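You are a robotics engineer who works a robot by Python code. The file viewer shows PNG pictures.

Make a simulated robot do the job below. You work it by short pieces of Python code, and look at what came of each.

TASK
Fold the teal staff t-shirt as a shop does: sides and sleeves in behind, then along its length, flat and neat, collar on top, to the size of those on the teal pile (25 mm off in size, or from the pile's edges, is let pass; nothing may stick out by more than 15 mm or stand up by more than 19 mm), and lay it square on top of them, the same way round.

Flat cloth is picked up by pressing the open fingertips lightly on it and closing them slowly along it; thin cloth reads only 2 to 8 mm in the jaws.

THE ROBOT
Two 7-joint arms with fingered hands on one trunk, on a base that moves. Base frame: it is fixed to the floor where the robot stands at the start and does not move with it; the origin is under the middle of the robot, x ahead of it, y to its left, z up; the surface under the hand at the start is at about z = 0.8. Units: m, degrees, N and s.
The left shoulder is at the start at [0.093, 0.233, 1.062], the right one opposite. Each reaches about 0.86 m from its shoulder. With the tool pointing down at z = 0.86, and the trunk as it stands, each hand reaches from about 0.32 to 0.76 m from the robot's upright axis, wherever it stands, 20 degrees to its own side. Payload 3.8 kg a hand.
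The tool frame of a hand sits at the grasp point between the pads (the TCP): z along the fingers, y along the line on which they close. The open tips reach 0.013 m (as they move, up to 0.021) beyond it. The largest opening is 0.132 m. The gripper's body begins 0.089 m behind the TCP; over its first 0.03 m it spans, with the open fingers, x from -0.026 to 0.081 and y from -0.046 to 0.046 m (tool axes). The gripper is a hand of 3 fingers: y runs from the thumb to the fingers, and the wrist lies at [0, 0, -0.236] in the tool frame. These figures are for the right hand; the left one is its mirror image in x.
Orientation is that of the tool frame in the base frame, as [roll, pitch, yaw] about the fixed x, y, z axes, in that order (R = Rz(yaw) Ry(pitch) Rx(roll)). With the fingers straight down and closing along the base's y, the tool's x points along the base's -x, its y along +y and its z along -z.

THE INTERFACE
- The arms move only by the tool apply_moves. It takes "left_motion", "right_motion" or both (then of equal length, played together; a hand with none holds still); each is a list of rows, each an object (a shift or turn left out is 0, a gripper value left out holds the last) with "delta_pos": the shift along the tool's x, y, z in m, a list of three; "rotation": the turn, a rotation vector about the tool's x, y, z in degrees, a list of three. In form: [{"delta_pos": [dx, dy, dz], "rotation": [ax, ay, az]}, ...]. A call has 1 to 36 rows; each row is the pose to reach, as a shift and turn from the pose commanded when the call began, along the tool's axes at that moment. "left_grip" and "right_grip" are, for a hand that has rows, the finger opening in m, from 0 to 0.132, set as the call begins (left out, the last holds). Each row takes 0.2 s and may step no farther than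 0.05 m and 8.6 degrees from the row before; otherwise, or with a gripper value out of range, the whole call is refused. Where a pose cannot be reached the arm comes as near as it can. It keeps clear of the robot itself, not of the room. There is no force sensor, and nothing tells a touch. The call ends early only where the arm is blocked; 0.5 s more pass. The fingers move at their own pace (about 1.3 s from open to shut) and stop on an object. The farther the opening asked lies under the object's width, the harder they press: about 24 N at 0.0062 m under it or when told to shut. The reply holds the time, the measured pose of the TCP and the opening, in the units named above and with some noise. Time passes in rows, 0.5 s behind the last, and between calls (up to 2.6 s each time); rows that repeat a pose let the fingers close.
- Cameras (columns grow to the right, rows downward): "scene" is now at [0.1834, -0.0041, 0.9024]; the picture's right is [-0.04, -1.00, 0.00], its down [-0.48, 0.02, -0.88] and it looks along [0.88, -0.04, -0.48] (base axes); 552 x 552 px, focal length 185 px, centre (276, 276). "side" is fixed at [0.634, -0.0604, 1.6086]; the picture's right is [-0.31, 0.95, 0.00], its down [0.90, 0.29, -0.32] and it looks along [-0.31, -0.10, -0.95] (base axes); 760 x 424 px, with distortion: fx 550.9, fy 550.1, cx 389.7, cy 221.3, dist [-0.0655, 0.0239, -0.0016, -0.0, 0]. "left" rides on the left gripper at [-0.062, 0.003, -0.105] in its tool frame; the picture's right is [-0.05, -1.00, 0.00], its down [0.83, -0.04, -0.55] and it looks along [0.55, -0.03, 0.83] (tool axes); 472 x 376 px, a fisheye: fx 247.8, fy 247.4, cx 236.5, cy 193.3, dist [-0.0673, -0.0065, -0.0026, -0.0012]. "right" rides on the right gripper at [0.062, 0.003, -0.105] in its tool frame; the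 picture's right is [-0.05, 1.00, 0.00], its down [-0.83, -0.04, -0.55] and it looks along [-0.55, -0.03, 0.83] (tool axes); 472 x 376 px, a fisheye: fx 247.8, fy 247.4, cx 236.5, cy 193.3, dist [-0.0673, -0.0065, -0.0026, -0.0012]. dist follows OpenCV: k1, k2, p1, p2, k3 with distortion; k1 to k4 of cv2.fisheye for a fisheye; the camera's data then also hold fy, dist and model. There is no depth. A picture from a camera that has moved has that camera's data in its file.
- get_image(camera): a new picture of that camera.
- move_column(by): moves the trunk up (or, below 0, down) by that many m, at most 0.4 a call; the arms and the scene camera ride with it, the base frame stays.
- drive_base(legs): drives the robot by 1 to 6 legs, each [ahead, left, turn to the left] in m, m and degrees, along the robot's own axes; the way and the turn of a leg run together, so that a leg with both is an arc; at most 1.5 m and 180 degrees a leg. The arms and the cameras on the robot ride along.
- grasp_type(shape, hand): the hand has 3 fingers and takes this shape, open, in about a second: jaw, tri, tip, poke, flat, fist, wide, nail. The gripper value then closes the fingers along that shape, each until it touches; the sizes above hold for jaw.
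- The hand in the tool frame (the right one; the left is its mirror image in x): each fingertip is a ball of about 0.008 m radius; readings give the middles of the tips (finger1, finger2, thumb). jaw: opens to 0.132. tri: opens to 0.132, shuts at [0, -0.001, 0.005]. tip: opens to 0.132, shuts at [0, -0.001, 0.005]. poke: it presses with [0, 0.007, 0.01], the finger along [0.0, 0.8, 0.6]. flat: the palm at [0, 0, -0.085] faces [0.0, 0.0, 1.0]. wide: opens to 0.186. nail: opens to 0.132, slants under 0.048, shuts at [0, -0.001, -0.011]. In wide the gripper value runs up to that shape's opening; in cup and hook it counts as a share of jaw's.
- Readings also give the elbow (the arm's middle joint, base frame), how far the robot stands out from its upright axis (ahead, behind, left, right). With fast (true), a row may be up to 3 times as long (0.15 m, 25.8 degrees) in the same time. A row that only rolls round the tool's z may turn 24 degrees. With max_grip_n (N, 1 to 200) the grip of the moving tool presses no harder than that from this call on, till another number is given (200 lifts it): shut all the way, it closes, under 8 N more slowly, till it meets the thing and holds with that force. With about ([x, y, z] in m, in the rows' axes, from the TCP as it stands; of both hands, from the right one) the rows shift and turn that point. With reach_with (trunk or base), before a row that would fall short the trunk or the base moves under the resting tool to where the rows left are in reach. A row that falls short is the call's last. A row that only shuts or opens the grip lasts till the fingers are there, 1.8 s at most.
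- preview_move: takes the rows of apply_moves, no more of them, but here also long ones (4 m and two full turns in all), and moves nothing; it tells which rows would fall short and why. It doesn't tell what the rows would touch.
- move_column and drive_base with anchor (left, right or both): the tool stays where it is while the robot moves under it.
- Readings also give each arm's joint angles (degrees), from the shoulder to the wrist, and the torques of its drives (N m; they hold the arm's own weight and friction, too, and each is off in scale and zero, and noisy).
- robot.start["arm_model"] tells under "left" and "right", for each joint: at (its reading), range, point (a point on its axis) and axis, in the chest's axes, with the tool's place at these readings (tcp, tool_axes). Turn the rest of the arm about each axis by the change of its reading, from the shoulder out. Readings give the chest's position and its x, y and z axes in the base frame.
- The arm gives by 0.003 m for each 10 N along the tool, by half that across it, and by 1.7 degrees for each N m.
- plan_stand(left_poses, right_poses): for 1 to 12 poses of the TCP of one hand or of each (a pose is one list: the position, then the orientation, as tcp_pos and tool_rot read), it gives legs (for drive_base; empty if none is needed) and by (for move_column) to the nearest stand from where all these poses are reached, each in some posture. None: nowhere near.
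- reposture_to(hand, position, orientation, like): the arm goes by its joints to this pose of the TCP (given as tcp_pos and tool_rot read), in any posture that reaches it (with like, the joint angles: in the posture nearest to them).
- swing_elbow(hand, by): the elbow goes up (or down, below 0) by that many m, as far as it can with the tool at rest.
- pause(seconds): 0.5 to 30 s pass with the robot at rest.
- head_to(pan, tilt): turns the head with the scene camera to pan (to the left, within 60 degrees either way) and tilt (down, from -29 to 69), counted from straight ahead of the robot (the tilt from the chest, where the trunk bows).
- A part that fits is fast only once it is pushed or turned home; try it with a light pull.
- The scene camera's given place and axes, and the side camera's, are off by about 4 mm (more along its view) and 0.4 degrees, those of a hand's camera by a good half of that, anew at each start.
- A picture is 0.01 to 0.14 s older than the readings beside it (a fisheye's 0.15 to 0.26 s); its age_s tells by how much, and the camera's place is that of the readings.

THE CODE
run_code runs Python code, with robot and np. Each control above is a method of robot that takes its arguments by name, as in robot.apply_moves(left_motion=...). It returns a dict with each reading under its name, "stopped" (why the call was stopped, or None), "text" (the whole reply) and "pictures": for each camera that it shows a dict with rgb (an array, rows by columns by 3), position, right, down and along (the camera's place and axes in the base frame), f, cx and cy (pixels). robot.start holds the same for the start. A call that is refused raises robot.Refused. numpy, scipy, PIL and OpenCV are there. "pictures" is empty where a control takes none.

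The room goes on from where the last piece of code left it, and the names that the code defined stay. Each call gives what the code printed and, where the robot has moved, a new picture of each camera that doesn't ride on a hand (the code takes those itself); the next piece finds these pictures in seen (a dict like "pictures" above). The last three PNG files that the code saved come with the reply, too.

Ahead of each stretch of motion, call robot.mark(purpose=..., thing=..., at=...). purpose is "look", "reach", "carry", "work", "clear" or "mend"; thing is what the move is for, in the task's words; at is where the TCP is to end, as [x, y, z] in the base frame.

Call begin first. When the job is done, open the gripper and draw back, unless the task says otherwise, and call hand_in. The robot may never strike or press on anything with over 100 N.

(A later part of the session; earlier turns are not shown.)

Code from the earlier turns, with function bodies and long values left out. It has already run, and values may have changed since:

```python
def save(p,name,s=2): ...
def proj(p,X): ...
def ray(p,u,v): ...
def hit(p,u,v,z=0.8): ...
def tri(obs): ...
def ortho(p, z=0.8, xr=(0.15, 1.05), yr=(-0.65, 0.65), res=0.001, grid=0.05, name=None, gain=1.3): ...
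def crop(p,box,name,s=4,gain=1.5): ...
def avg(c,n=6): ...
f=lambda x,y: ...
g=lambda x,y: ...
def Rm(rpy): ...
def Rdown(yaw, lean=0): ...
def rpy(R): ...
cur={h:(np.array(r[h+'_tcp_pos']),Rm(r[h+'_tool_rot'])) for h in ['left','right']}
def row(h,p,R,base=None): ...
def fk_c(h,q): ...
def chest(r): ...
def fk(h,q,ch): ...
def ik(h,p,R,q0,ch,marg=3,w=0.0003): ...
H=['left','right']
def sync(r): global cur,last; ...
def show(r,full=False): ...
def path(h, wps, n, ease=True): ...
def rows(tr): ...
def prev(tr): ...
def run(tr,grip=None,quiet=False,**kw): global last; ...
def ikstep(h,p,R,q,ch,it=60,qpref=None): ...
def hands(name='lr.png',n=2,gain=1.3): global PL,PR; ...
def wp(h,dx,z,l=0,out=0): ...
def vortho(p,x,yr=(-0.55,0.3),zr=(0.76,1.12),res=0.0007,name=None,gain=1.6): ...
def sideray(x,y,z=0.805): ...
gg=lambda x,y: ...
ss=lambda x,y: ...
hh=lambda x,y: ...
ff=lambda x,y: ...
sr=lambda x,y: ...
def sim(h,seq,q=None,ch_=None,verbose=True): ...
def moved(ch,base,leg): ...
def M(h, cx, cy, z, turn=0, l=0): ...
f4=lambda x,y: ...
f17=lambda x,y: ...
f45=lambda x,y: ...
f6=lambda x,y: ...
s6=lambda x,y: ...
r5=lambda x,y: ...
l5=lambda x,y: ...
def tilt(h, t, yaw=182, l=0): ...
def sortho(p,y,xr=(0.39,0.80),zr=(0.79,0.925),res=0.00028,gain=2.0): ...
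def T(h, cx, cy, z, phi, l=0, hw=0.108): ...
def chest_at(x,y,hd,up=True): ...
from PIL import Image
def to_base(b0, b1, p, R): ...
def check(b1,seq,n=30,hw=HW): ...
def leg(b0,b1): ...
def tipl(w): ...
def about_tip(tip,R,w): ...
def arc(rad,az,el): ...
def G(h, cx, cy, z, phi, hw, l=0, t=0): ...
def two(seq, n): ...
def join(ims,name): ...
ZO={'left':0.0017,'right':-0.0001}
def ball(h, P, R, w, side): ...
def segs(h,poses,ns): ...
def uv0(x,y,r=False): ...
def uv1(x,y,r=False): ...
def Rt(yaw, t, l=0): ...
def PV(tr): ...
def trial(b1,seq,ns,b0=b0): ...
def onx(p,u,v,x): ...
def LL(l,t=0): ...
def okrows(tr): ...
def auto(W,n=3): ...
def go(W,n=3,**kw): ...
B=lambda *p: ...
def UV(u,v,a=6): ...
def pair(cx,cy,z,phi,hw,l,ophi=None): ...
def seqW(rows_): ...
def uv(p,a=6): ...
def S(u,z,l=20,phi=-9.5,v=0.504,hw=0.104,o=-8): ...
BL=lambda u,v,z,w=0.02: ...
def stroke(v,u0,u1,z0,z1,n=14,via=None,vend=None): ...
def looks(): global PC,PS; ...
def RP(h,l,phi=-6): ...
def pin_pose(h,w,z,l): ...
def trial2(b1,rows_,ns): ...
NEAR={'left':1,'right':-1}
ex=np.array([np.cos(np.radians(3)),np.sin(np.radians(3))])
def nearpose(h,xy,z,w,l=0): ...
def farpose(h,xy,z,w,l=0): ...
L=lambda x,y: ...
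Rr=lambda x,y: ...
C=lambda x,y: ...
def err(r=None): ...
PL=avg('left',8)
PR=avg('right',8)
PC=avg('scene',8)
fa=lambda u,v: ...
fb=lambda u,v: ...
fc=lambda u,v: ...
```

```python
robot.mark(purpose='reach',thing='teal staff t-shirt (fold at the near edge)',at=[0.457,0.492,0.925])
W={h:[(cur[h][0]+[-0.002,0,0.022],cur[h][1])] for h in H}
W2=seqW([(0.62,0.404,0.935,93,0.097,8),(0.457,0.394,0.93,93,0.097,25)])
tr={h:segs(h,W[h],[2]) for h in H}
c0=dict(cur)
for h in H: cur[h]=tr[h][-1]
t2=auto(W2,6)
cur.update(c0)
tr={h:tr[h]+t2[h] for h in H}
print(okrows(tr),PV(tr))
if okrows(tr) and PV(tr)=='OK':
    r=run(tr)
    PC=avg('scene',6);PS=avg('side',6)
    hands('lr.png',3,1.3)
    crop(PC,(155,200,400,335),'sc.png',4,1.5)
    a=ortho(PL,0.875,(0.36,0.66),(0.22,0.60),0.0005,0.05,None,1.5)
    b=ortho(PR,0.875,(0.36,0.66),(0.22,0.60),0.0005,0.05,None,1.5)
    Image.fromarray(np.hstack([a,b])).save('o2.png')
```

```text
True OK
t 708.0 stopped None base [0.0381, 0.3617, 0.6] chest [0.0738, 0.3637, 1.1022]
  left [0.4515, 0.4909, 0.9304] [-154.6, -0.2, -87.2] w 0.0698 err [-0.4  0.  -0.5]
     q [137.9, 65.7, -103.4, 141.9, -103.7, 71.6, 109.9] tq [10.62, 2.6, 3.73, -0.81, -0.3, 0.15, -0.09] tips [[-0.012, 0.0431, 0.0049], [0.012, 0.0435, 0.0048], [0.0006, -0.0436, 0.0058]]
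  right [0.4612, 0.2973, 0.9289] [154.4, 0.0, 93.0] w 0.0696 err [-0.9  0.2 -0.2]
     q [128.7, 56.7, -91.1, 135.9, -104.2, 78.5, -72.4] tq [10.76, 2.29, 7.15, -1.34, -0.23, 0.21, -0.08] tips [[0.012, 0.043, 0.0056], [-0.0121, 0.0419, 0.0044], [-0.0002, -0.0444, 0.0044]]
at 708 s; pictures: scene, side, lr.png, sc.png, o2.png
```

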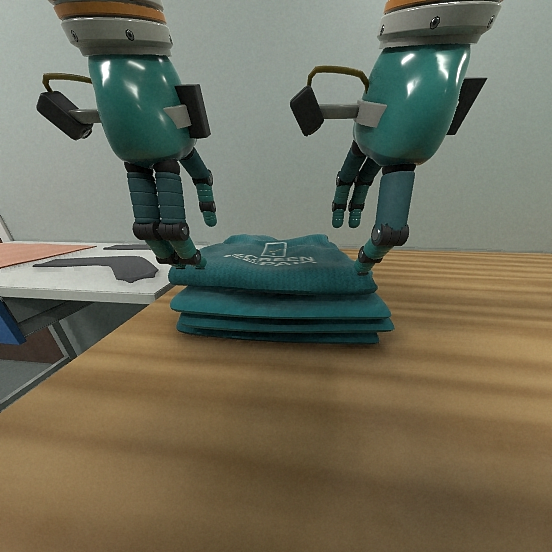

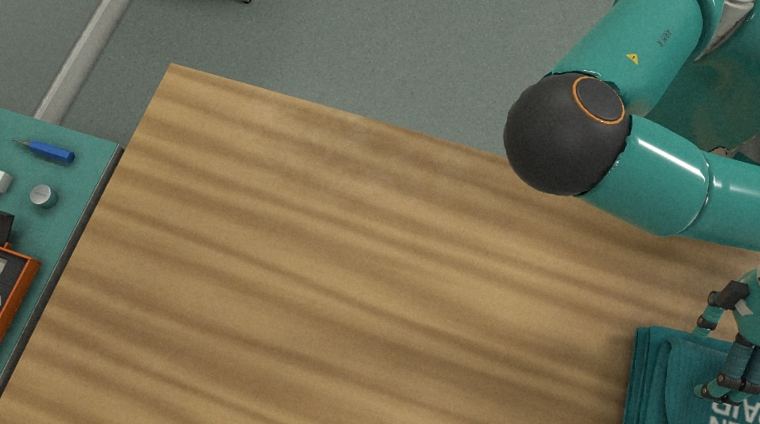

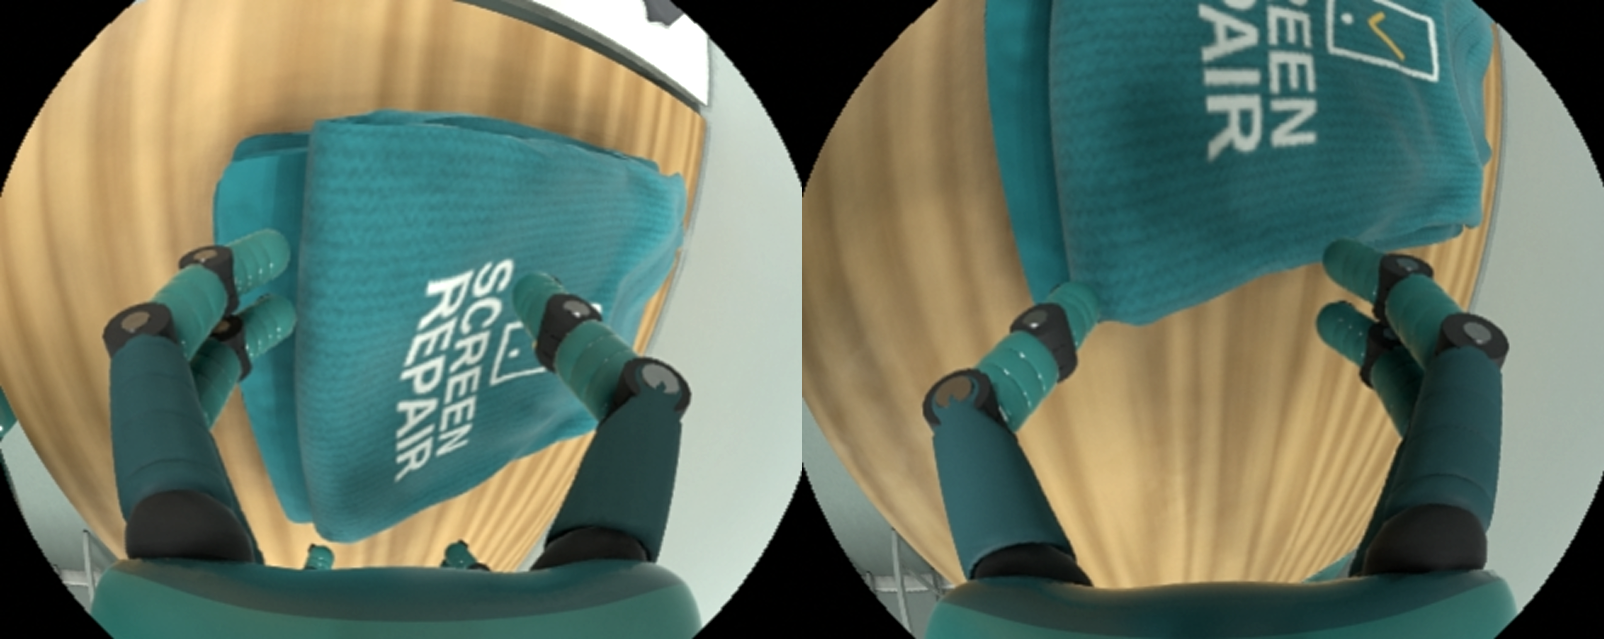

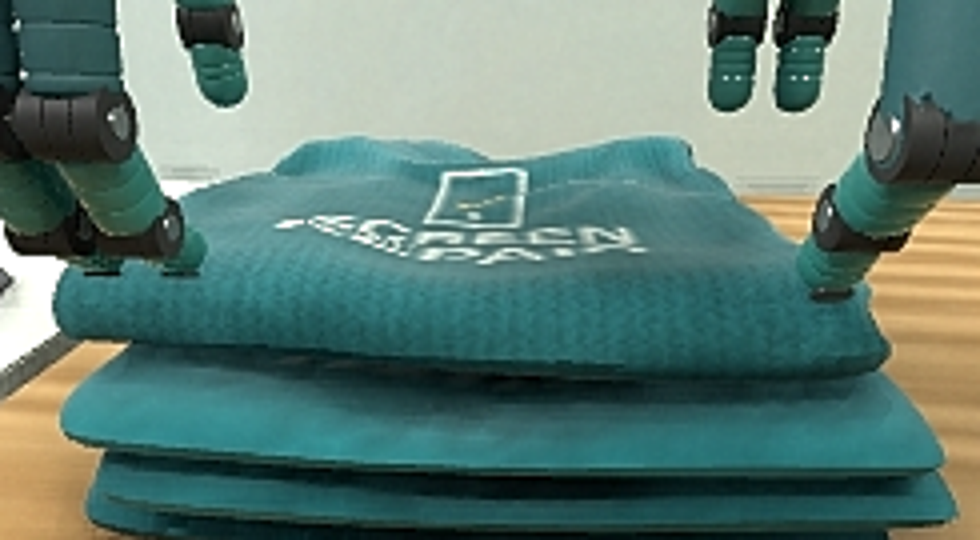

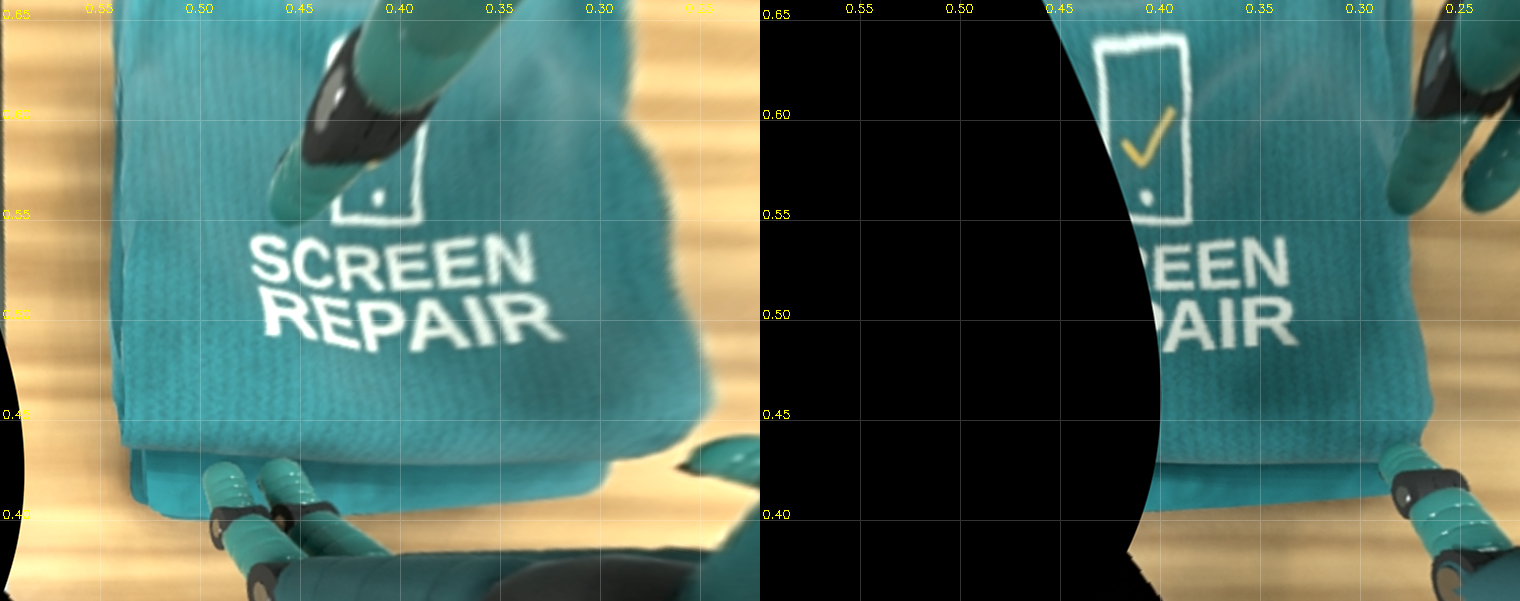

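```python
def hp(h,x,y,z,l,phi=93): return (np.array([x,y,z+ZO[h]-0.0008]),RP(h,l,phi))
gp={'left':(0.455,0.503),'right':(0.450,0.310)}
robot.mark(purpose='reach',thing='teal staff t-shirt (fold at the near edge)',at=[0.455,0.503,0.887])
W={h:[hp(h,gp[h][0]-0.006,gp[h][1],0.91,25,91),hp(h,gp[h][0]-0.004,gp[h][1],0.889,25,91),hp(h,*gp[h],0.8865,25,91)] for h in H}
tr={h:segs(h,W[h],[2,2,1]) for h in H}
print(PV(tr))
r=run(tr,grip=0.055)
hands('lr.png',2,1.3)
PC=avg('scene',4);crop(PC,(125,200,430,335),'sc.png',4,1.5)
```

```text
OK
t 709.5 stopped None base [0.038, 0.3618, 0.6] chest [0.0726, 0.3635, 1.1042]
  left [0.4543, 0.5027, 0.887] [-154.8, -0.3, -88.9] w 0.055 err [-0.7 -0.3 -0.4]
     q [130.8, 65.6, -107.4, 142.4, -114.4, 69.3, 110.9] tq [11.56, 2.99, 4.07, 0.32, -0.23, 0.34, -0.13] tips [[-0.0119, 0.036, 0.0048], [0.0124, 0.0361, 0.0051], [0.0003, -0.0375, 0.0045]]
  right [0.4492, 0.3108, 0.8852] [154.8, 0.0, 91.1] w 0.0555 err [-0.8  0.8 -0.4]
     q [123.9, 49.9, -94.3, 135.6, -111.3, 79.5, -64.0] tq [10.18, 3.79, 5.56, -1.25, -0.5, 0.44, -0.05] tips [[0.0121, 0.0358, 0.0045], [-0.0119, 0.0349, 0.0053], [-0.0003, -0.0368, 0.0033]]
at 710 s; pictures: scene, side, lr.png, sc.png
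```

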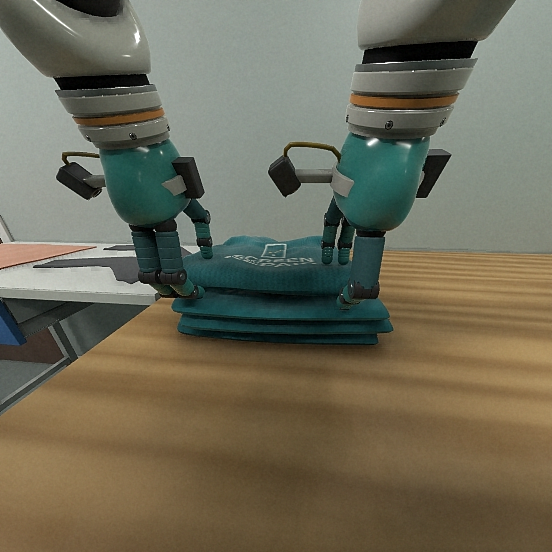

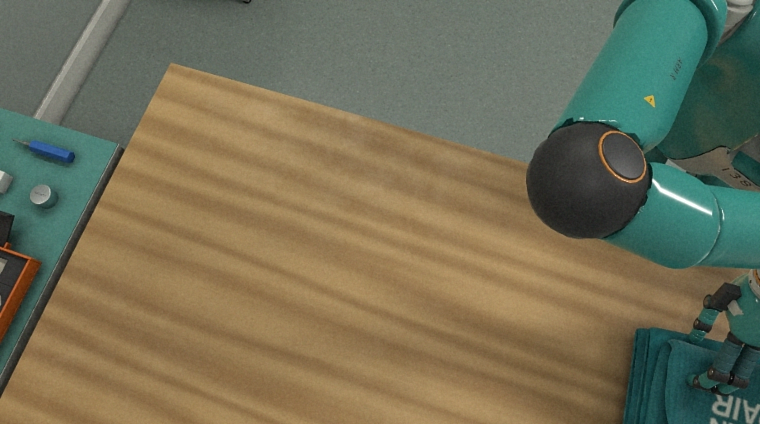

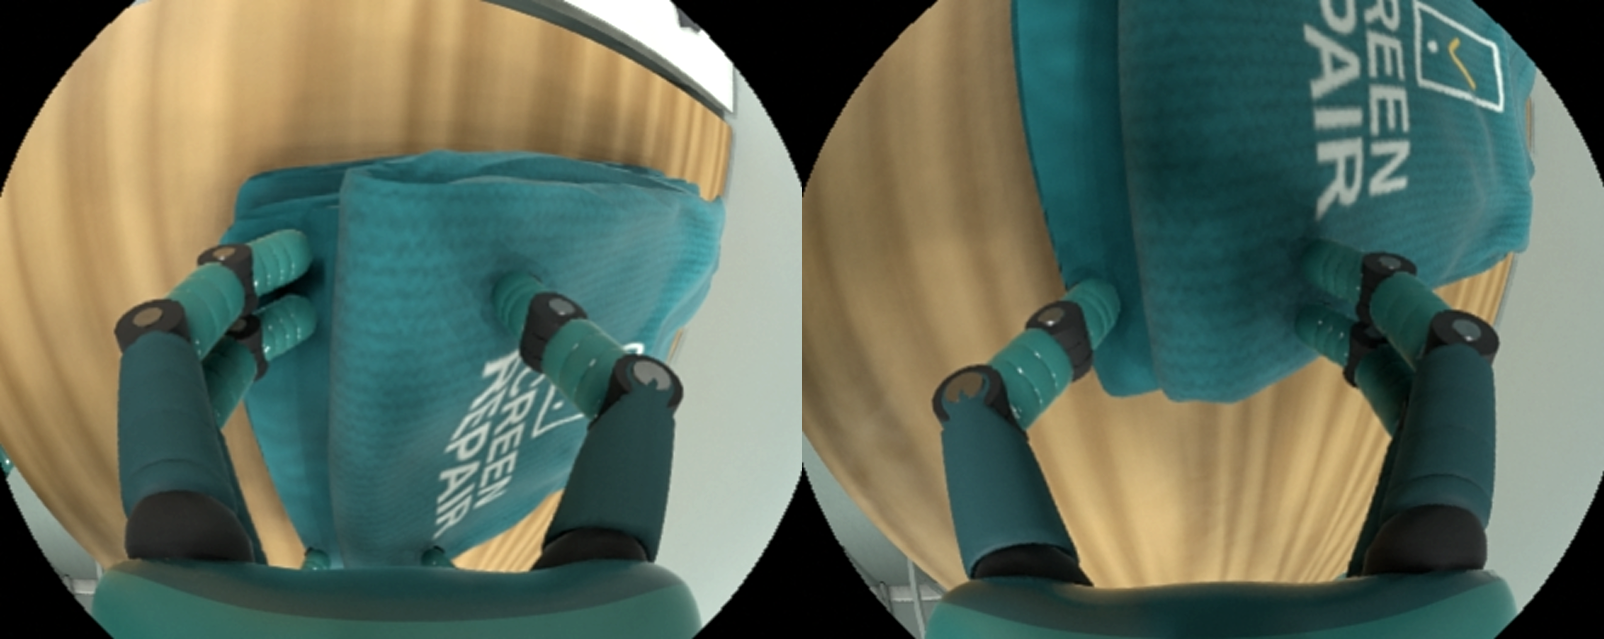

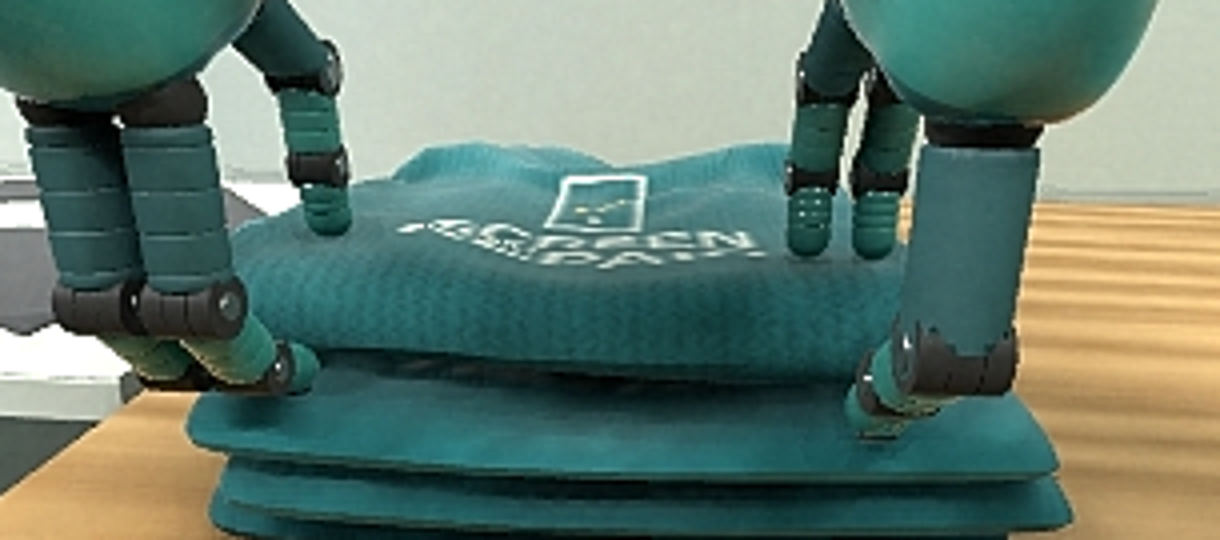

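```python
robot.mark(purpose='reach',thing='teal staff t-shirt (pinch the fold)',at=[0.455,0.503,0.884])
tr={h:[hp(h,*gp[h],z,25,91) for z in (0.8865,0.886,0.885,0.884,0.8835,0.8835)] for h in H}
r=run(tr,grip=0.0,max_grip_n=9)
hands('lr.png',2,1.3)
PC=avg('scene',4);crop(PC,(125,200,430,335),'sc.png',4,1.5)
```

```text
t 711.8 stopped None base [0.0381, 0.3618, 0.6] chest [0.0727, 0.3635, 1.1042]
  left [0.4545, 0.5023, 0.8848] [-154.8, -0.3, -88.9] w 0.0 err [-0.5 -0.7  0.4]
     q [130.5, 65.4, -107.4, 142.4, -115.0, 69.3, 111.2] tq [10.94, 2.81, 3.3, 0.0, -0.34, 0.27, -0.06] tips [[-0.0119, 0.0061, 0.0062], [0.0122, 0.009, 0.0059], [0.0004, -0.0159, 0.0058]]
  right [0.4496, 0.3102, 0.8816] [154.6, 0.1, 91.1] w 0.0016 err [-0.4  0.2 -1. ]
     q [123.5, 49.7, -94.7, 135.6, -112.3, 79.5, -63.6] tq [10.88, 3.27, 6.5, -0.72, -0.07, 0.42, 0.0] tips [[0.0125, 0.0085, 0.0074], [-0.0119, 0.0078, 0.0065], [0.0, -0.0165, 0.0049]]
at 712 s; pictures: scene, side, lr.png, sc.png
```

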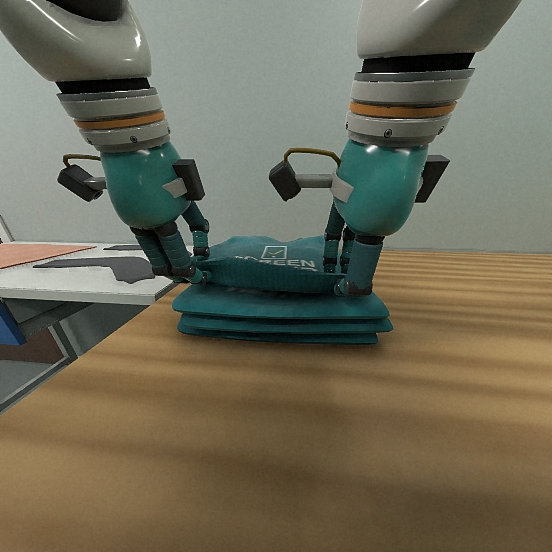

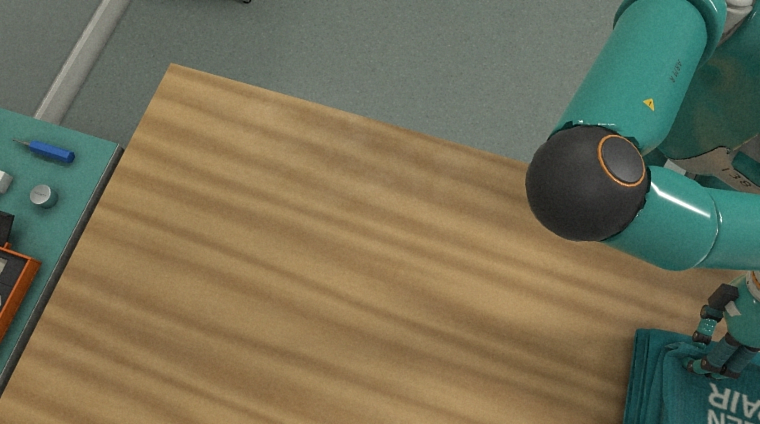

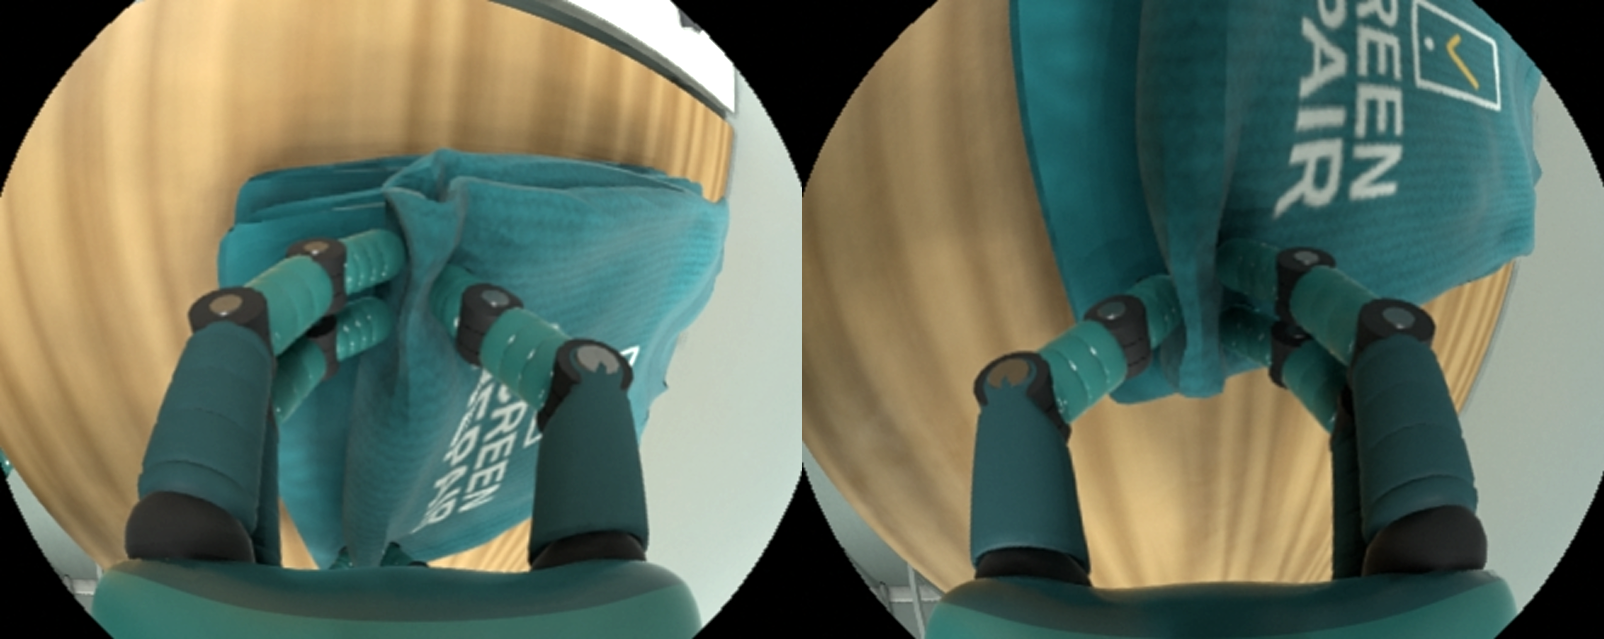

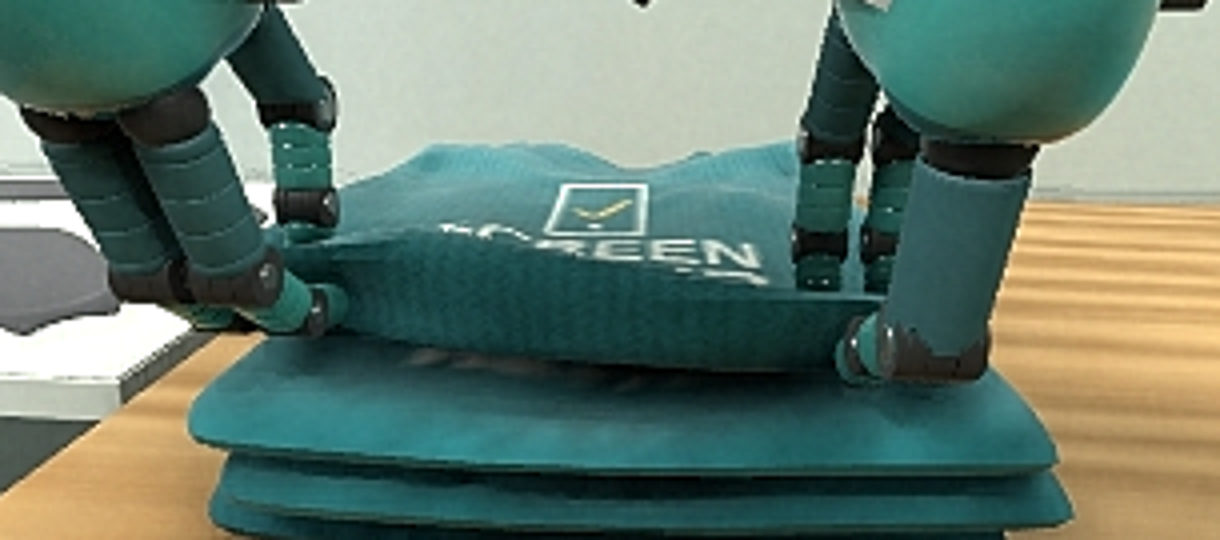

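```python
ge={'left':(0.424,0.490),'right':(0.433,0.297)}
robot.mark(purpose='carry',thing='teal staff t-shirt (square it on the pile)',at=[0.424,0.490,0.885])
W={h:[hp(h,*ge[h],0.8845,24,95)] for h in H}
tr={h:path(h,W[h],6) for h in H}
s=PV(tr);print(s)
if s=='OK':
    r=run(tr)
    hands('lr.png',2,1.3)
    PC=avg('scene',4);crop(PC,(125,200,430,335),'sc.png',4,1.5)
    a=ortho(PL,0.878,(0.38,0.80),(0.22,0.60),0.0006,0.05,None,1.5)
    b=ortho(PR,0.878,(0.38,0.80),(0.22,0.60),0.0006,0.05,None,1.5)
    Image.fromarray(np.hstack([a,b])).save('o2.png')
```

```text
left hand would fall short: row 6 (row 6: joint 1, 3, 4 at its end (1 is at the shoulder); short by 0.004 m and 0.0 degrees; the last pose is in reach with the trunk moved by 0.05 m; with reach_with the robot looks for a place from which the rows are in reach)
at 712 s; pictures: scene, side
```

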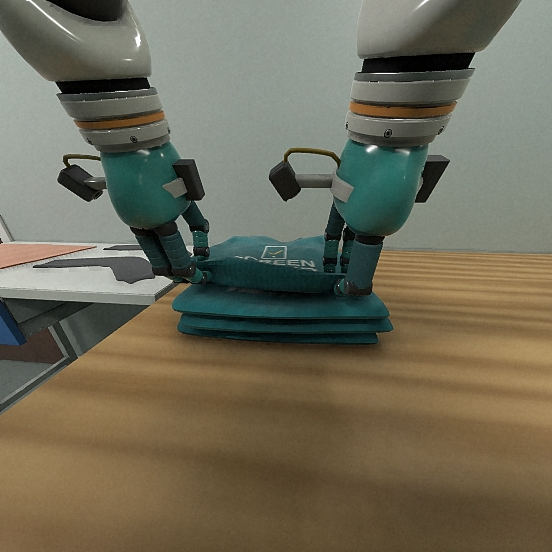

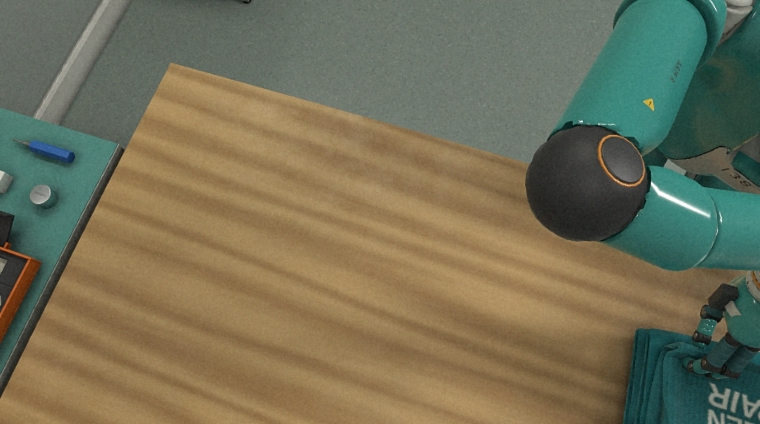

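```python
le={'left':21,'right':24}
W={h:[hp(h,*ge[h],0.8845,le[h],95)] for h in H}
tr={h:path(h,W[h],6) for h in H}
s=PV(tr);print(s)
if s=='OK':
    r=run(tr)
    hands('lr.png',2,1.3)
    PC=avg('scene',4);crop(PC,(125,200,430,335),'sc.png',4,1.5)
    a=ortho(PL,0.878,(0.38,0.80),(0.22,0.60),0.0006,0.05,None,1.5)
    b=ortho(PR,0.878,(0.38,0.80),(0.22,0.60),0.0006,0.05,None,1.5)
    Image.fromarray(np.hstack([a,b])).save('o2.png')
```

```text
OK
t 714.2 stopped None base [0.0381, 0.3618, 0.6] chest [0.0741, 0.3634, 1.1016]
  left [0.4235, 0.4893, 0.8847] [-158.8, 0.0, -85.1] w 0.0009 err [-0.5 -0.7 -0.7]
     q [132.9, 61.4, -105.6, 143.9, -107.8, 71.1, 117.9] tq [11.25, 2.87, 3.43, 0.74, 0.11, 0.24, -0.11] tips [[-0.0124, 0.0048, 0.0065], [0.0119, 0.006, 0.005], [-0.0006, -0.016, 0.0052]]
  right [0.4325, 0.2972, 0.8823] [155.7, -0.1, 94.9] w 0.0022 err [-0.5  0.2 -1.3]
     q [123.7, 53.5, -94.2, 140.4, -112.1, 78.4, -66.3] tq [10.47, 3.11, 6.21, -0.07, 0.1, 0.38, -0.09] tips [[0.0118, 0.0071, 0.0063], [-0.0119, 0.007, 0.0061], [-0.0004, -0.0146, 0.004]]
at 714 s; pictures: scene, side, lr.png, sc.png, o2.png
```

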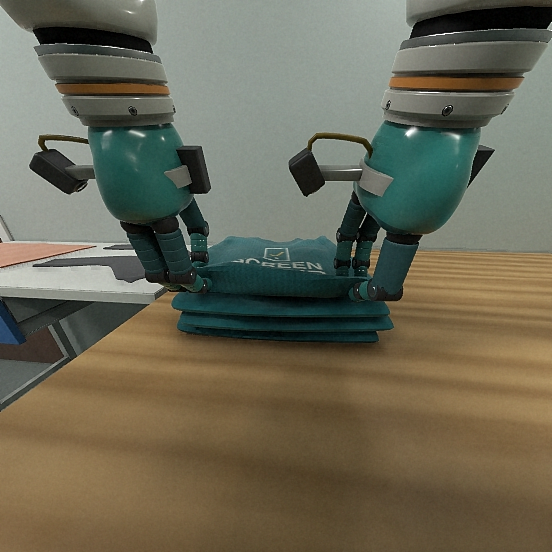

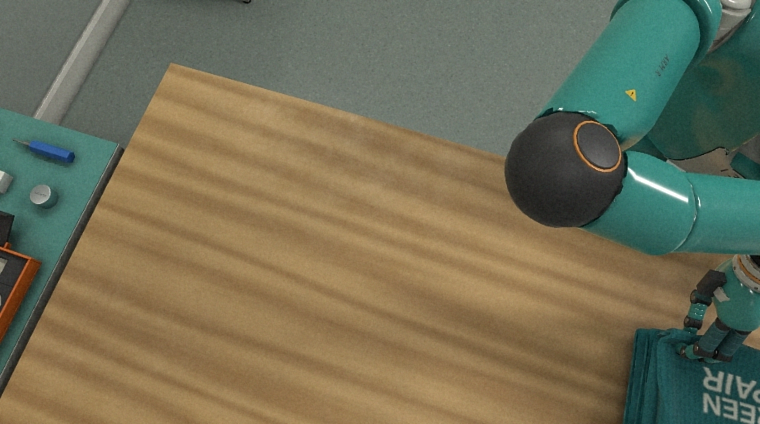

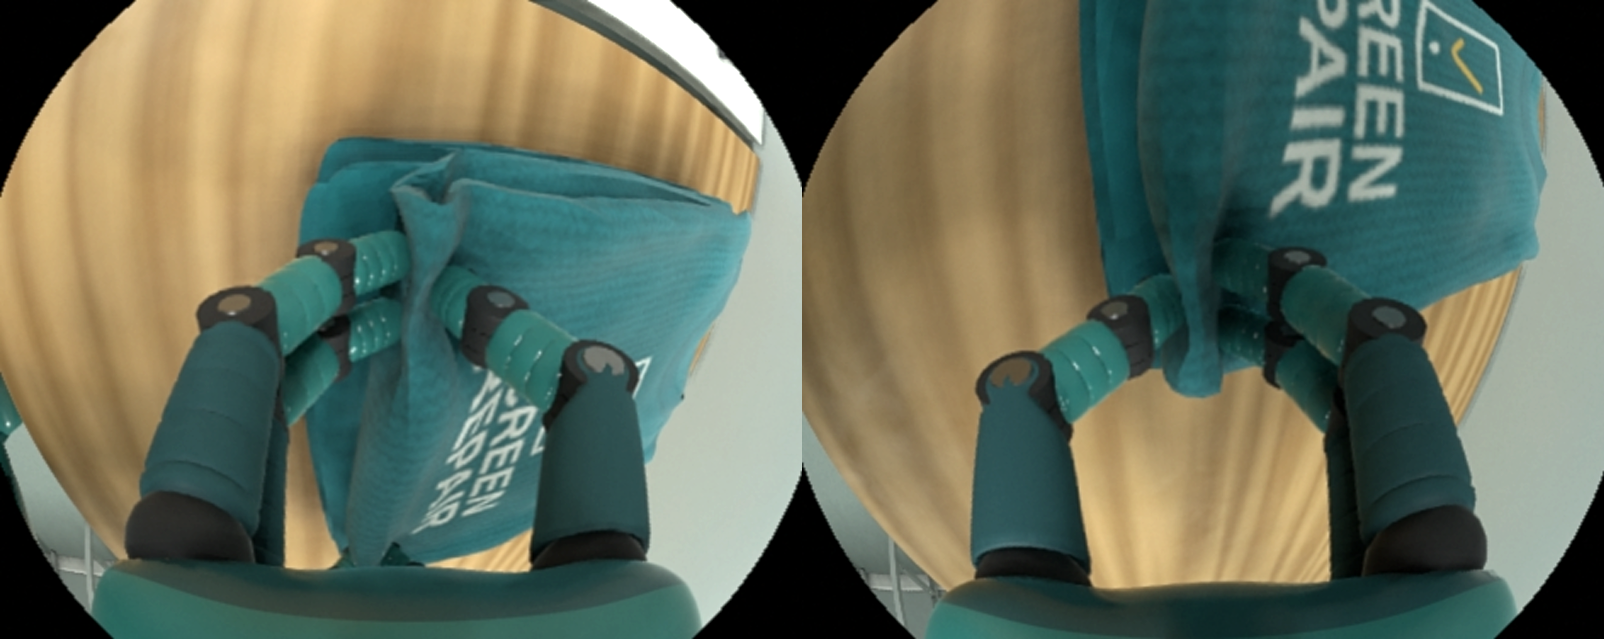

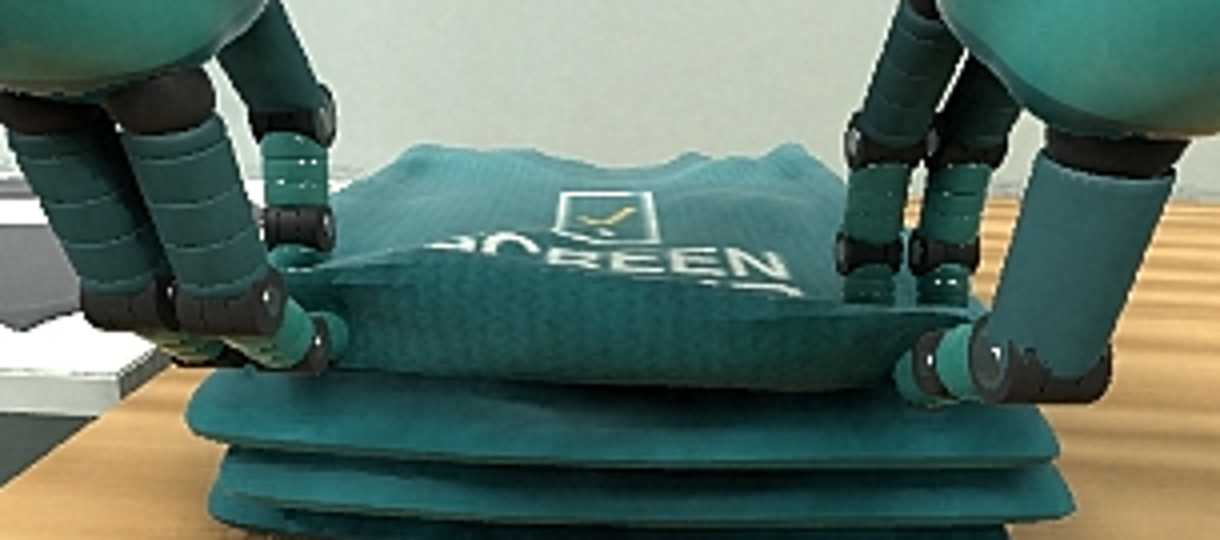

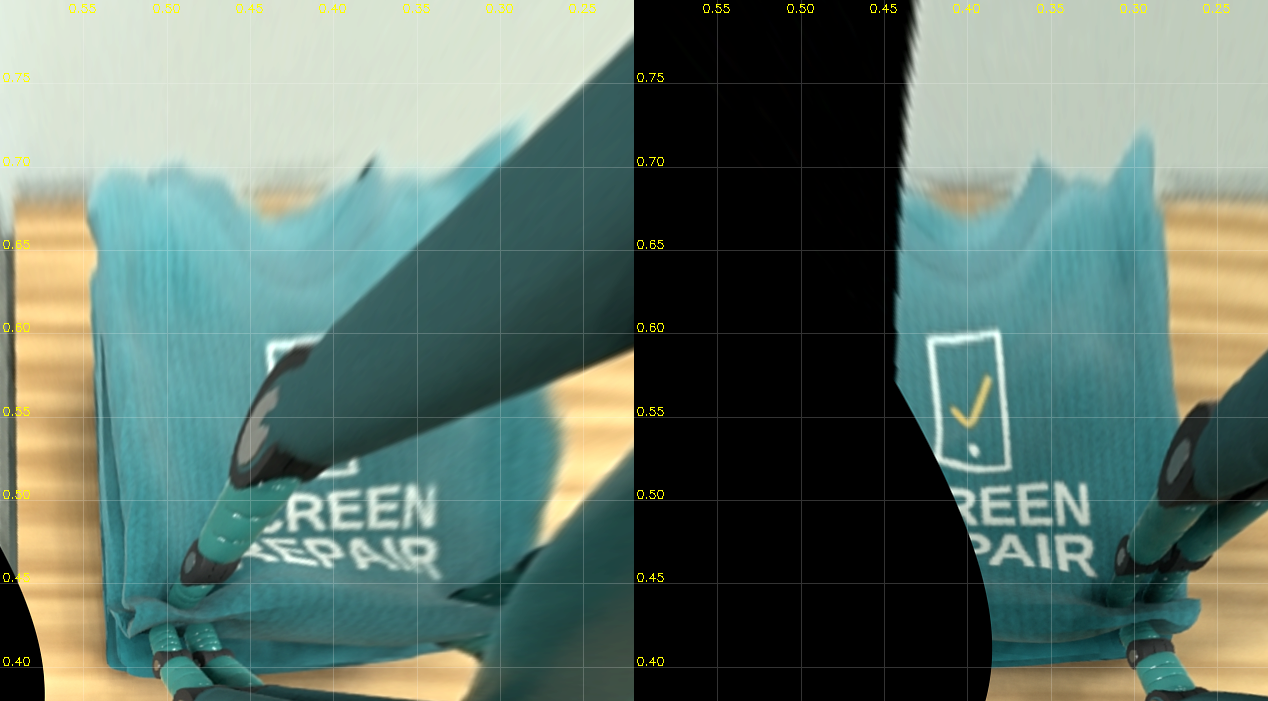

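```python
robot.mark(purpose='clear',thing='teal staff t-shirt (let go of the fold)',at=[0.43,0.490,0.93])
tr={h:[hp(h,ge[h][0]-d,ge[h][1],z,le[h]-k,95) for d,z,k in ((0.001,0.8845,1),(0.002,0.8845,3),(0.003,0.8845,5),(0.003,0.885,6))] for h in H}
s=PV(tr);print(s)
r=run(tr,grip=0.04)
hands('lr0.png',2,1.3)
```

```text
OK
t 715.4 stopped None base [0.0381, 0.3618, 0.6] chest [0.0741, 0.3636, 1.1003]
  left [0.4206, 0.4899, 0.8858] [-164.8, 0.0, -85.2] w 0.0401 err [-0.4 -0.1 -0.1]
     q [133.1, 63.6, -104.3, 140.5, -99.1, 68.5, 109.9] tq [11.29, 2.23, 3.68, -0.27, -0.26, 0.26, -0.02] tips [[-0.0123, 0.0289, 0.0051], [0.0123, 0.0275, 0.0051], [0.0001, -0.0286, 0.0045]]
  right [0.4298, 0.2978, 0.883] [161.7, -0.1, 94.8] w 0.0401 err [-0.2  0.8 -1.1]
     q [125.1, 54.7, -93.7, 136.9, -103.6, 75.0, -72.3] tq [10.27, 3.24, 6.86, -0.78, -0.24, 0.21, 0.0] tips [[0.0122, 0.0281, 0.0057], [-0.0116, 0.0284, 0.005], [-0.0006, -0.0294, 0.0036]]
at 715 s; pictures: scene, side, lr0.png
```

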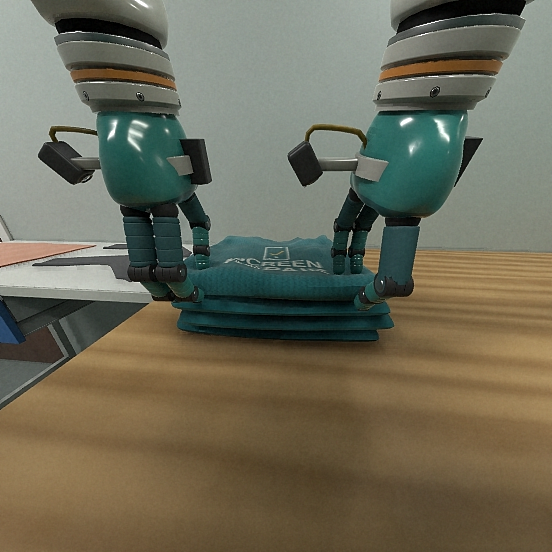

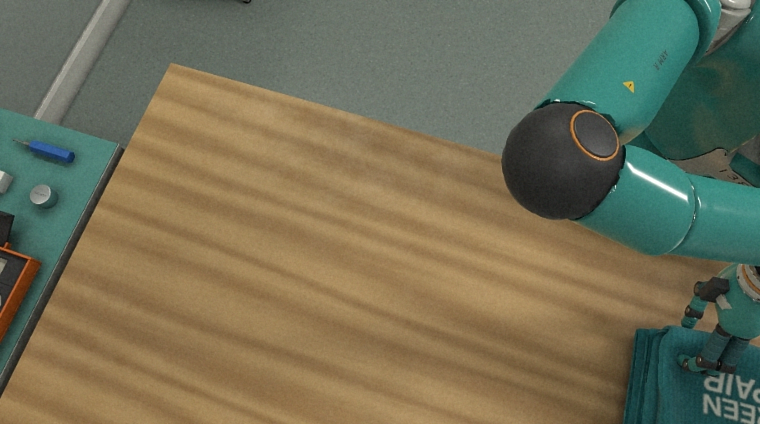

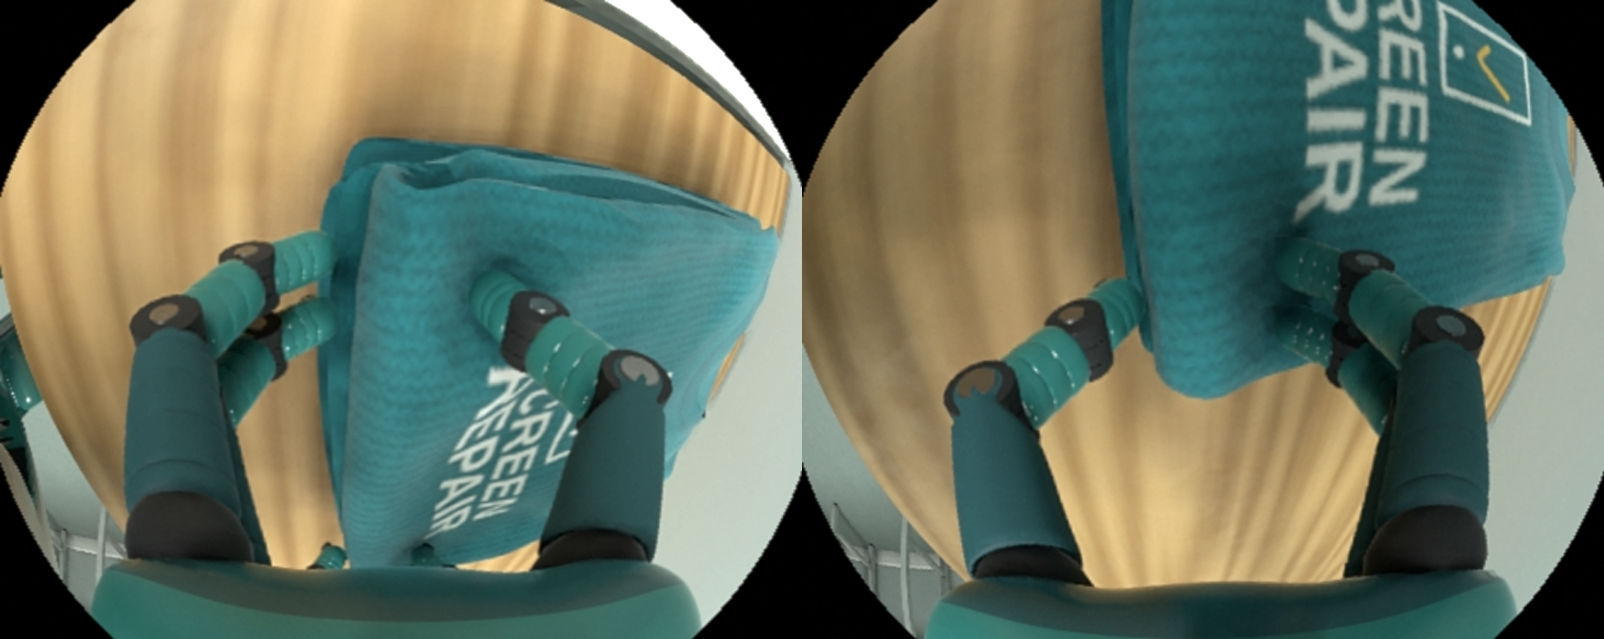

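```python
robot.mark(purpose='clear',thing='teal staff t-shirt (lift off)',at=[0.50,0.495,0.96])
W={h:[hp(h,ge[h][0]-0.006,ge[h][1],0.915,le[h]-7,95),hp(h,0.50+(0.005 if h=='right' else -0.005),ge[h][1]+0.004,0.965,8,93)] for h in H}
r=go(W,5)
PC=avg('scene',8);PS=avg('side',6)
hands('lr.png',4,1.3)
crop(PC,(155,220,400,325),'sc.png',6,1.6)
a=ortho(PL,0.876,(0.38,0.80),(0.22,0.60),0.0005,0.05,None,1.5)
b=ortho(PR,0.876,(0.38,0.80),(0.22,0.60),0.0005,0.05,None,1.5)
Image.fromarray(np.hstack([a,b])).save('o2.png')
```

```text
t 716.9 stopped None base [0.0381, 0.3617, 0.6] chest [0.0734, 0.3633, 1.1028]
  left [0.495, 0.493, 0.9659] [-172.0, -0.1, -87.1] w 0.0401 err [ 0. -1.  0.]
     q [136.7, 66.4, -98.8, 118.1, -75.6, 74.1, 78.8] tq [11.99, 3.16, 4.6, -1.43, -0.19, -0.01, -0.01] tips [[-0.0123, 0.0289, 0.0051], [0.0123, 0.0275, 0.0051], [0.0001, -0.0286, 0.0045]]
  right [0.5045, 0.301, 0.9641] [171.9, -0.1, 93.1] w 0.0401 err [-0.5  0.   0. ]
     q [128.5, 56.4, -86.8, 111.9, -79.1, 80.2, -100.4] tq [12.04, 2.86, 8.23, -1.86, 0.0, 0.08, -0.09] tips [[0.0122, 0.0281, 0.0057], [-0.0116, 0.0284, 0.005], [-0.0006, -0.0294, 0.0036]]
at 717 s; pictures: scene, side, lr.png, sc.png, o2.png
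```

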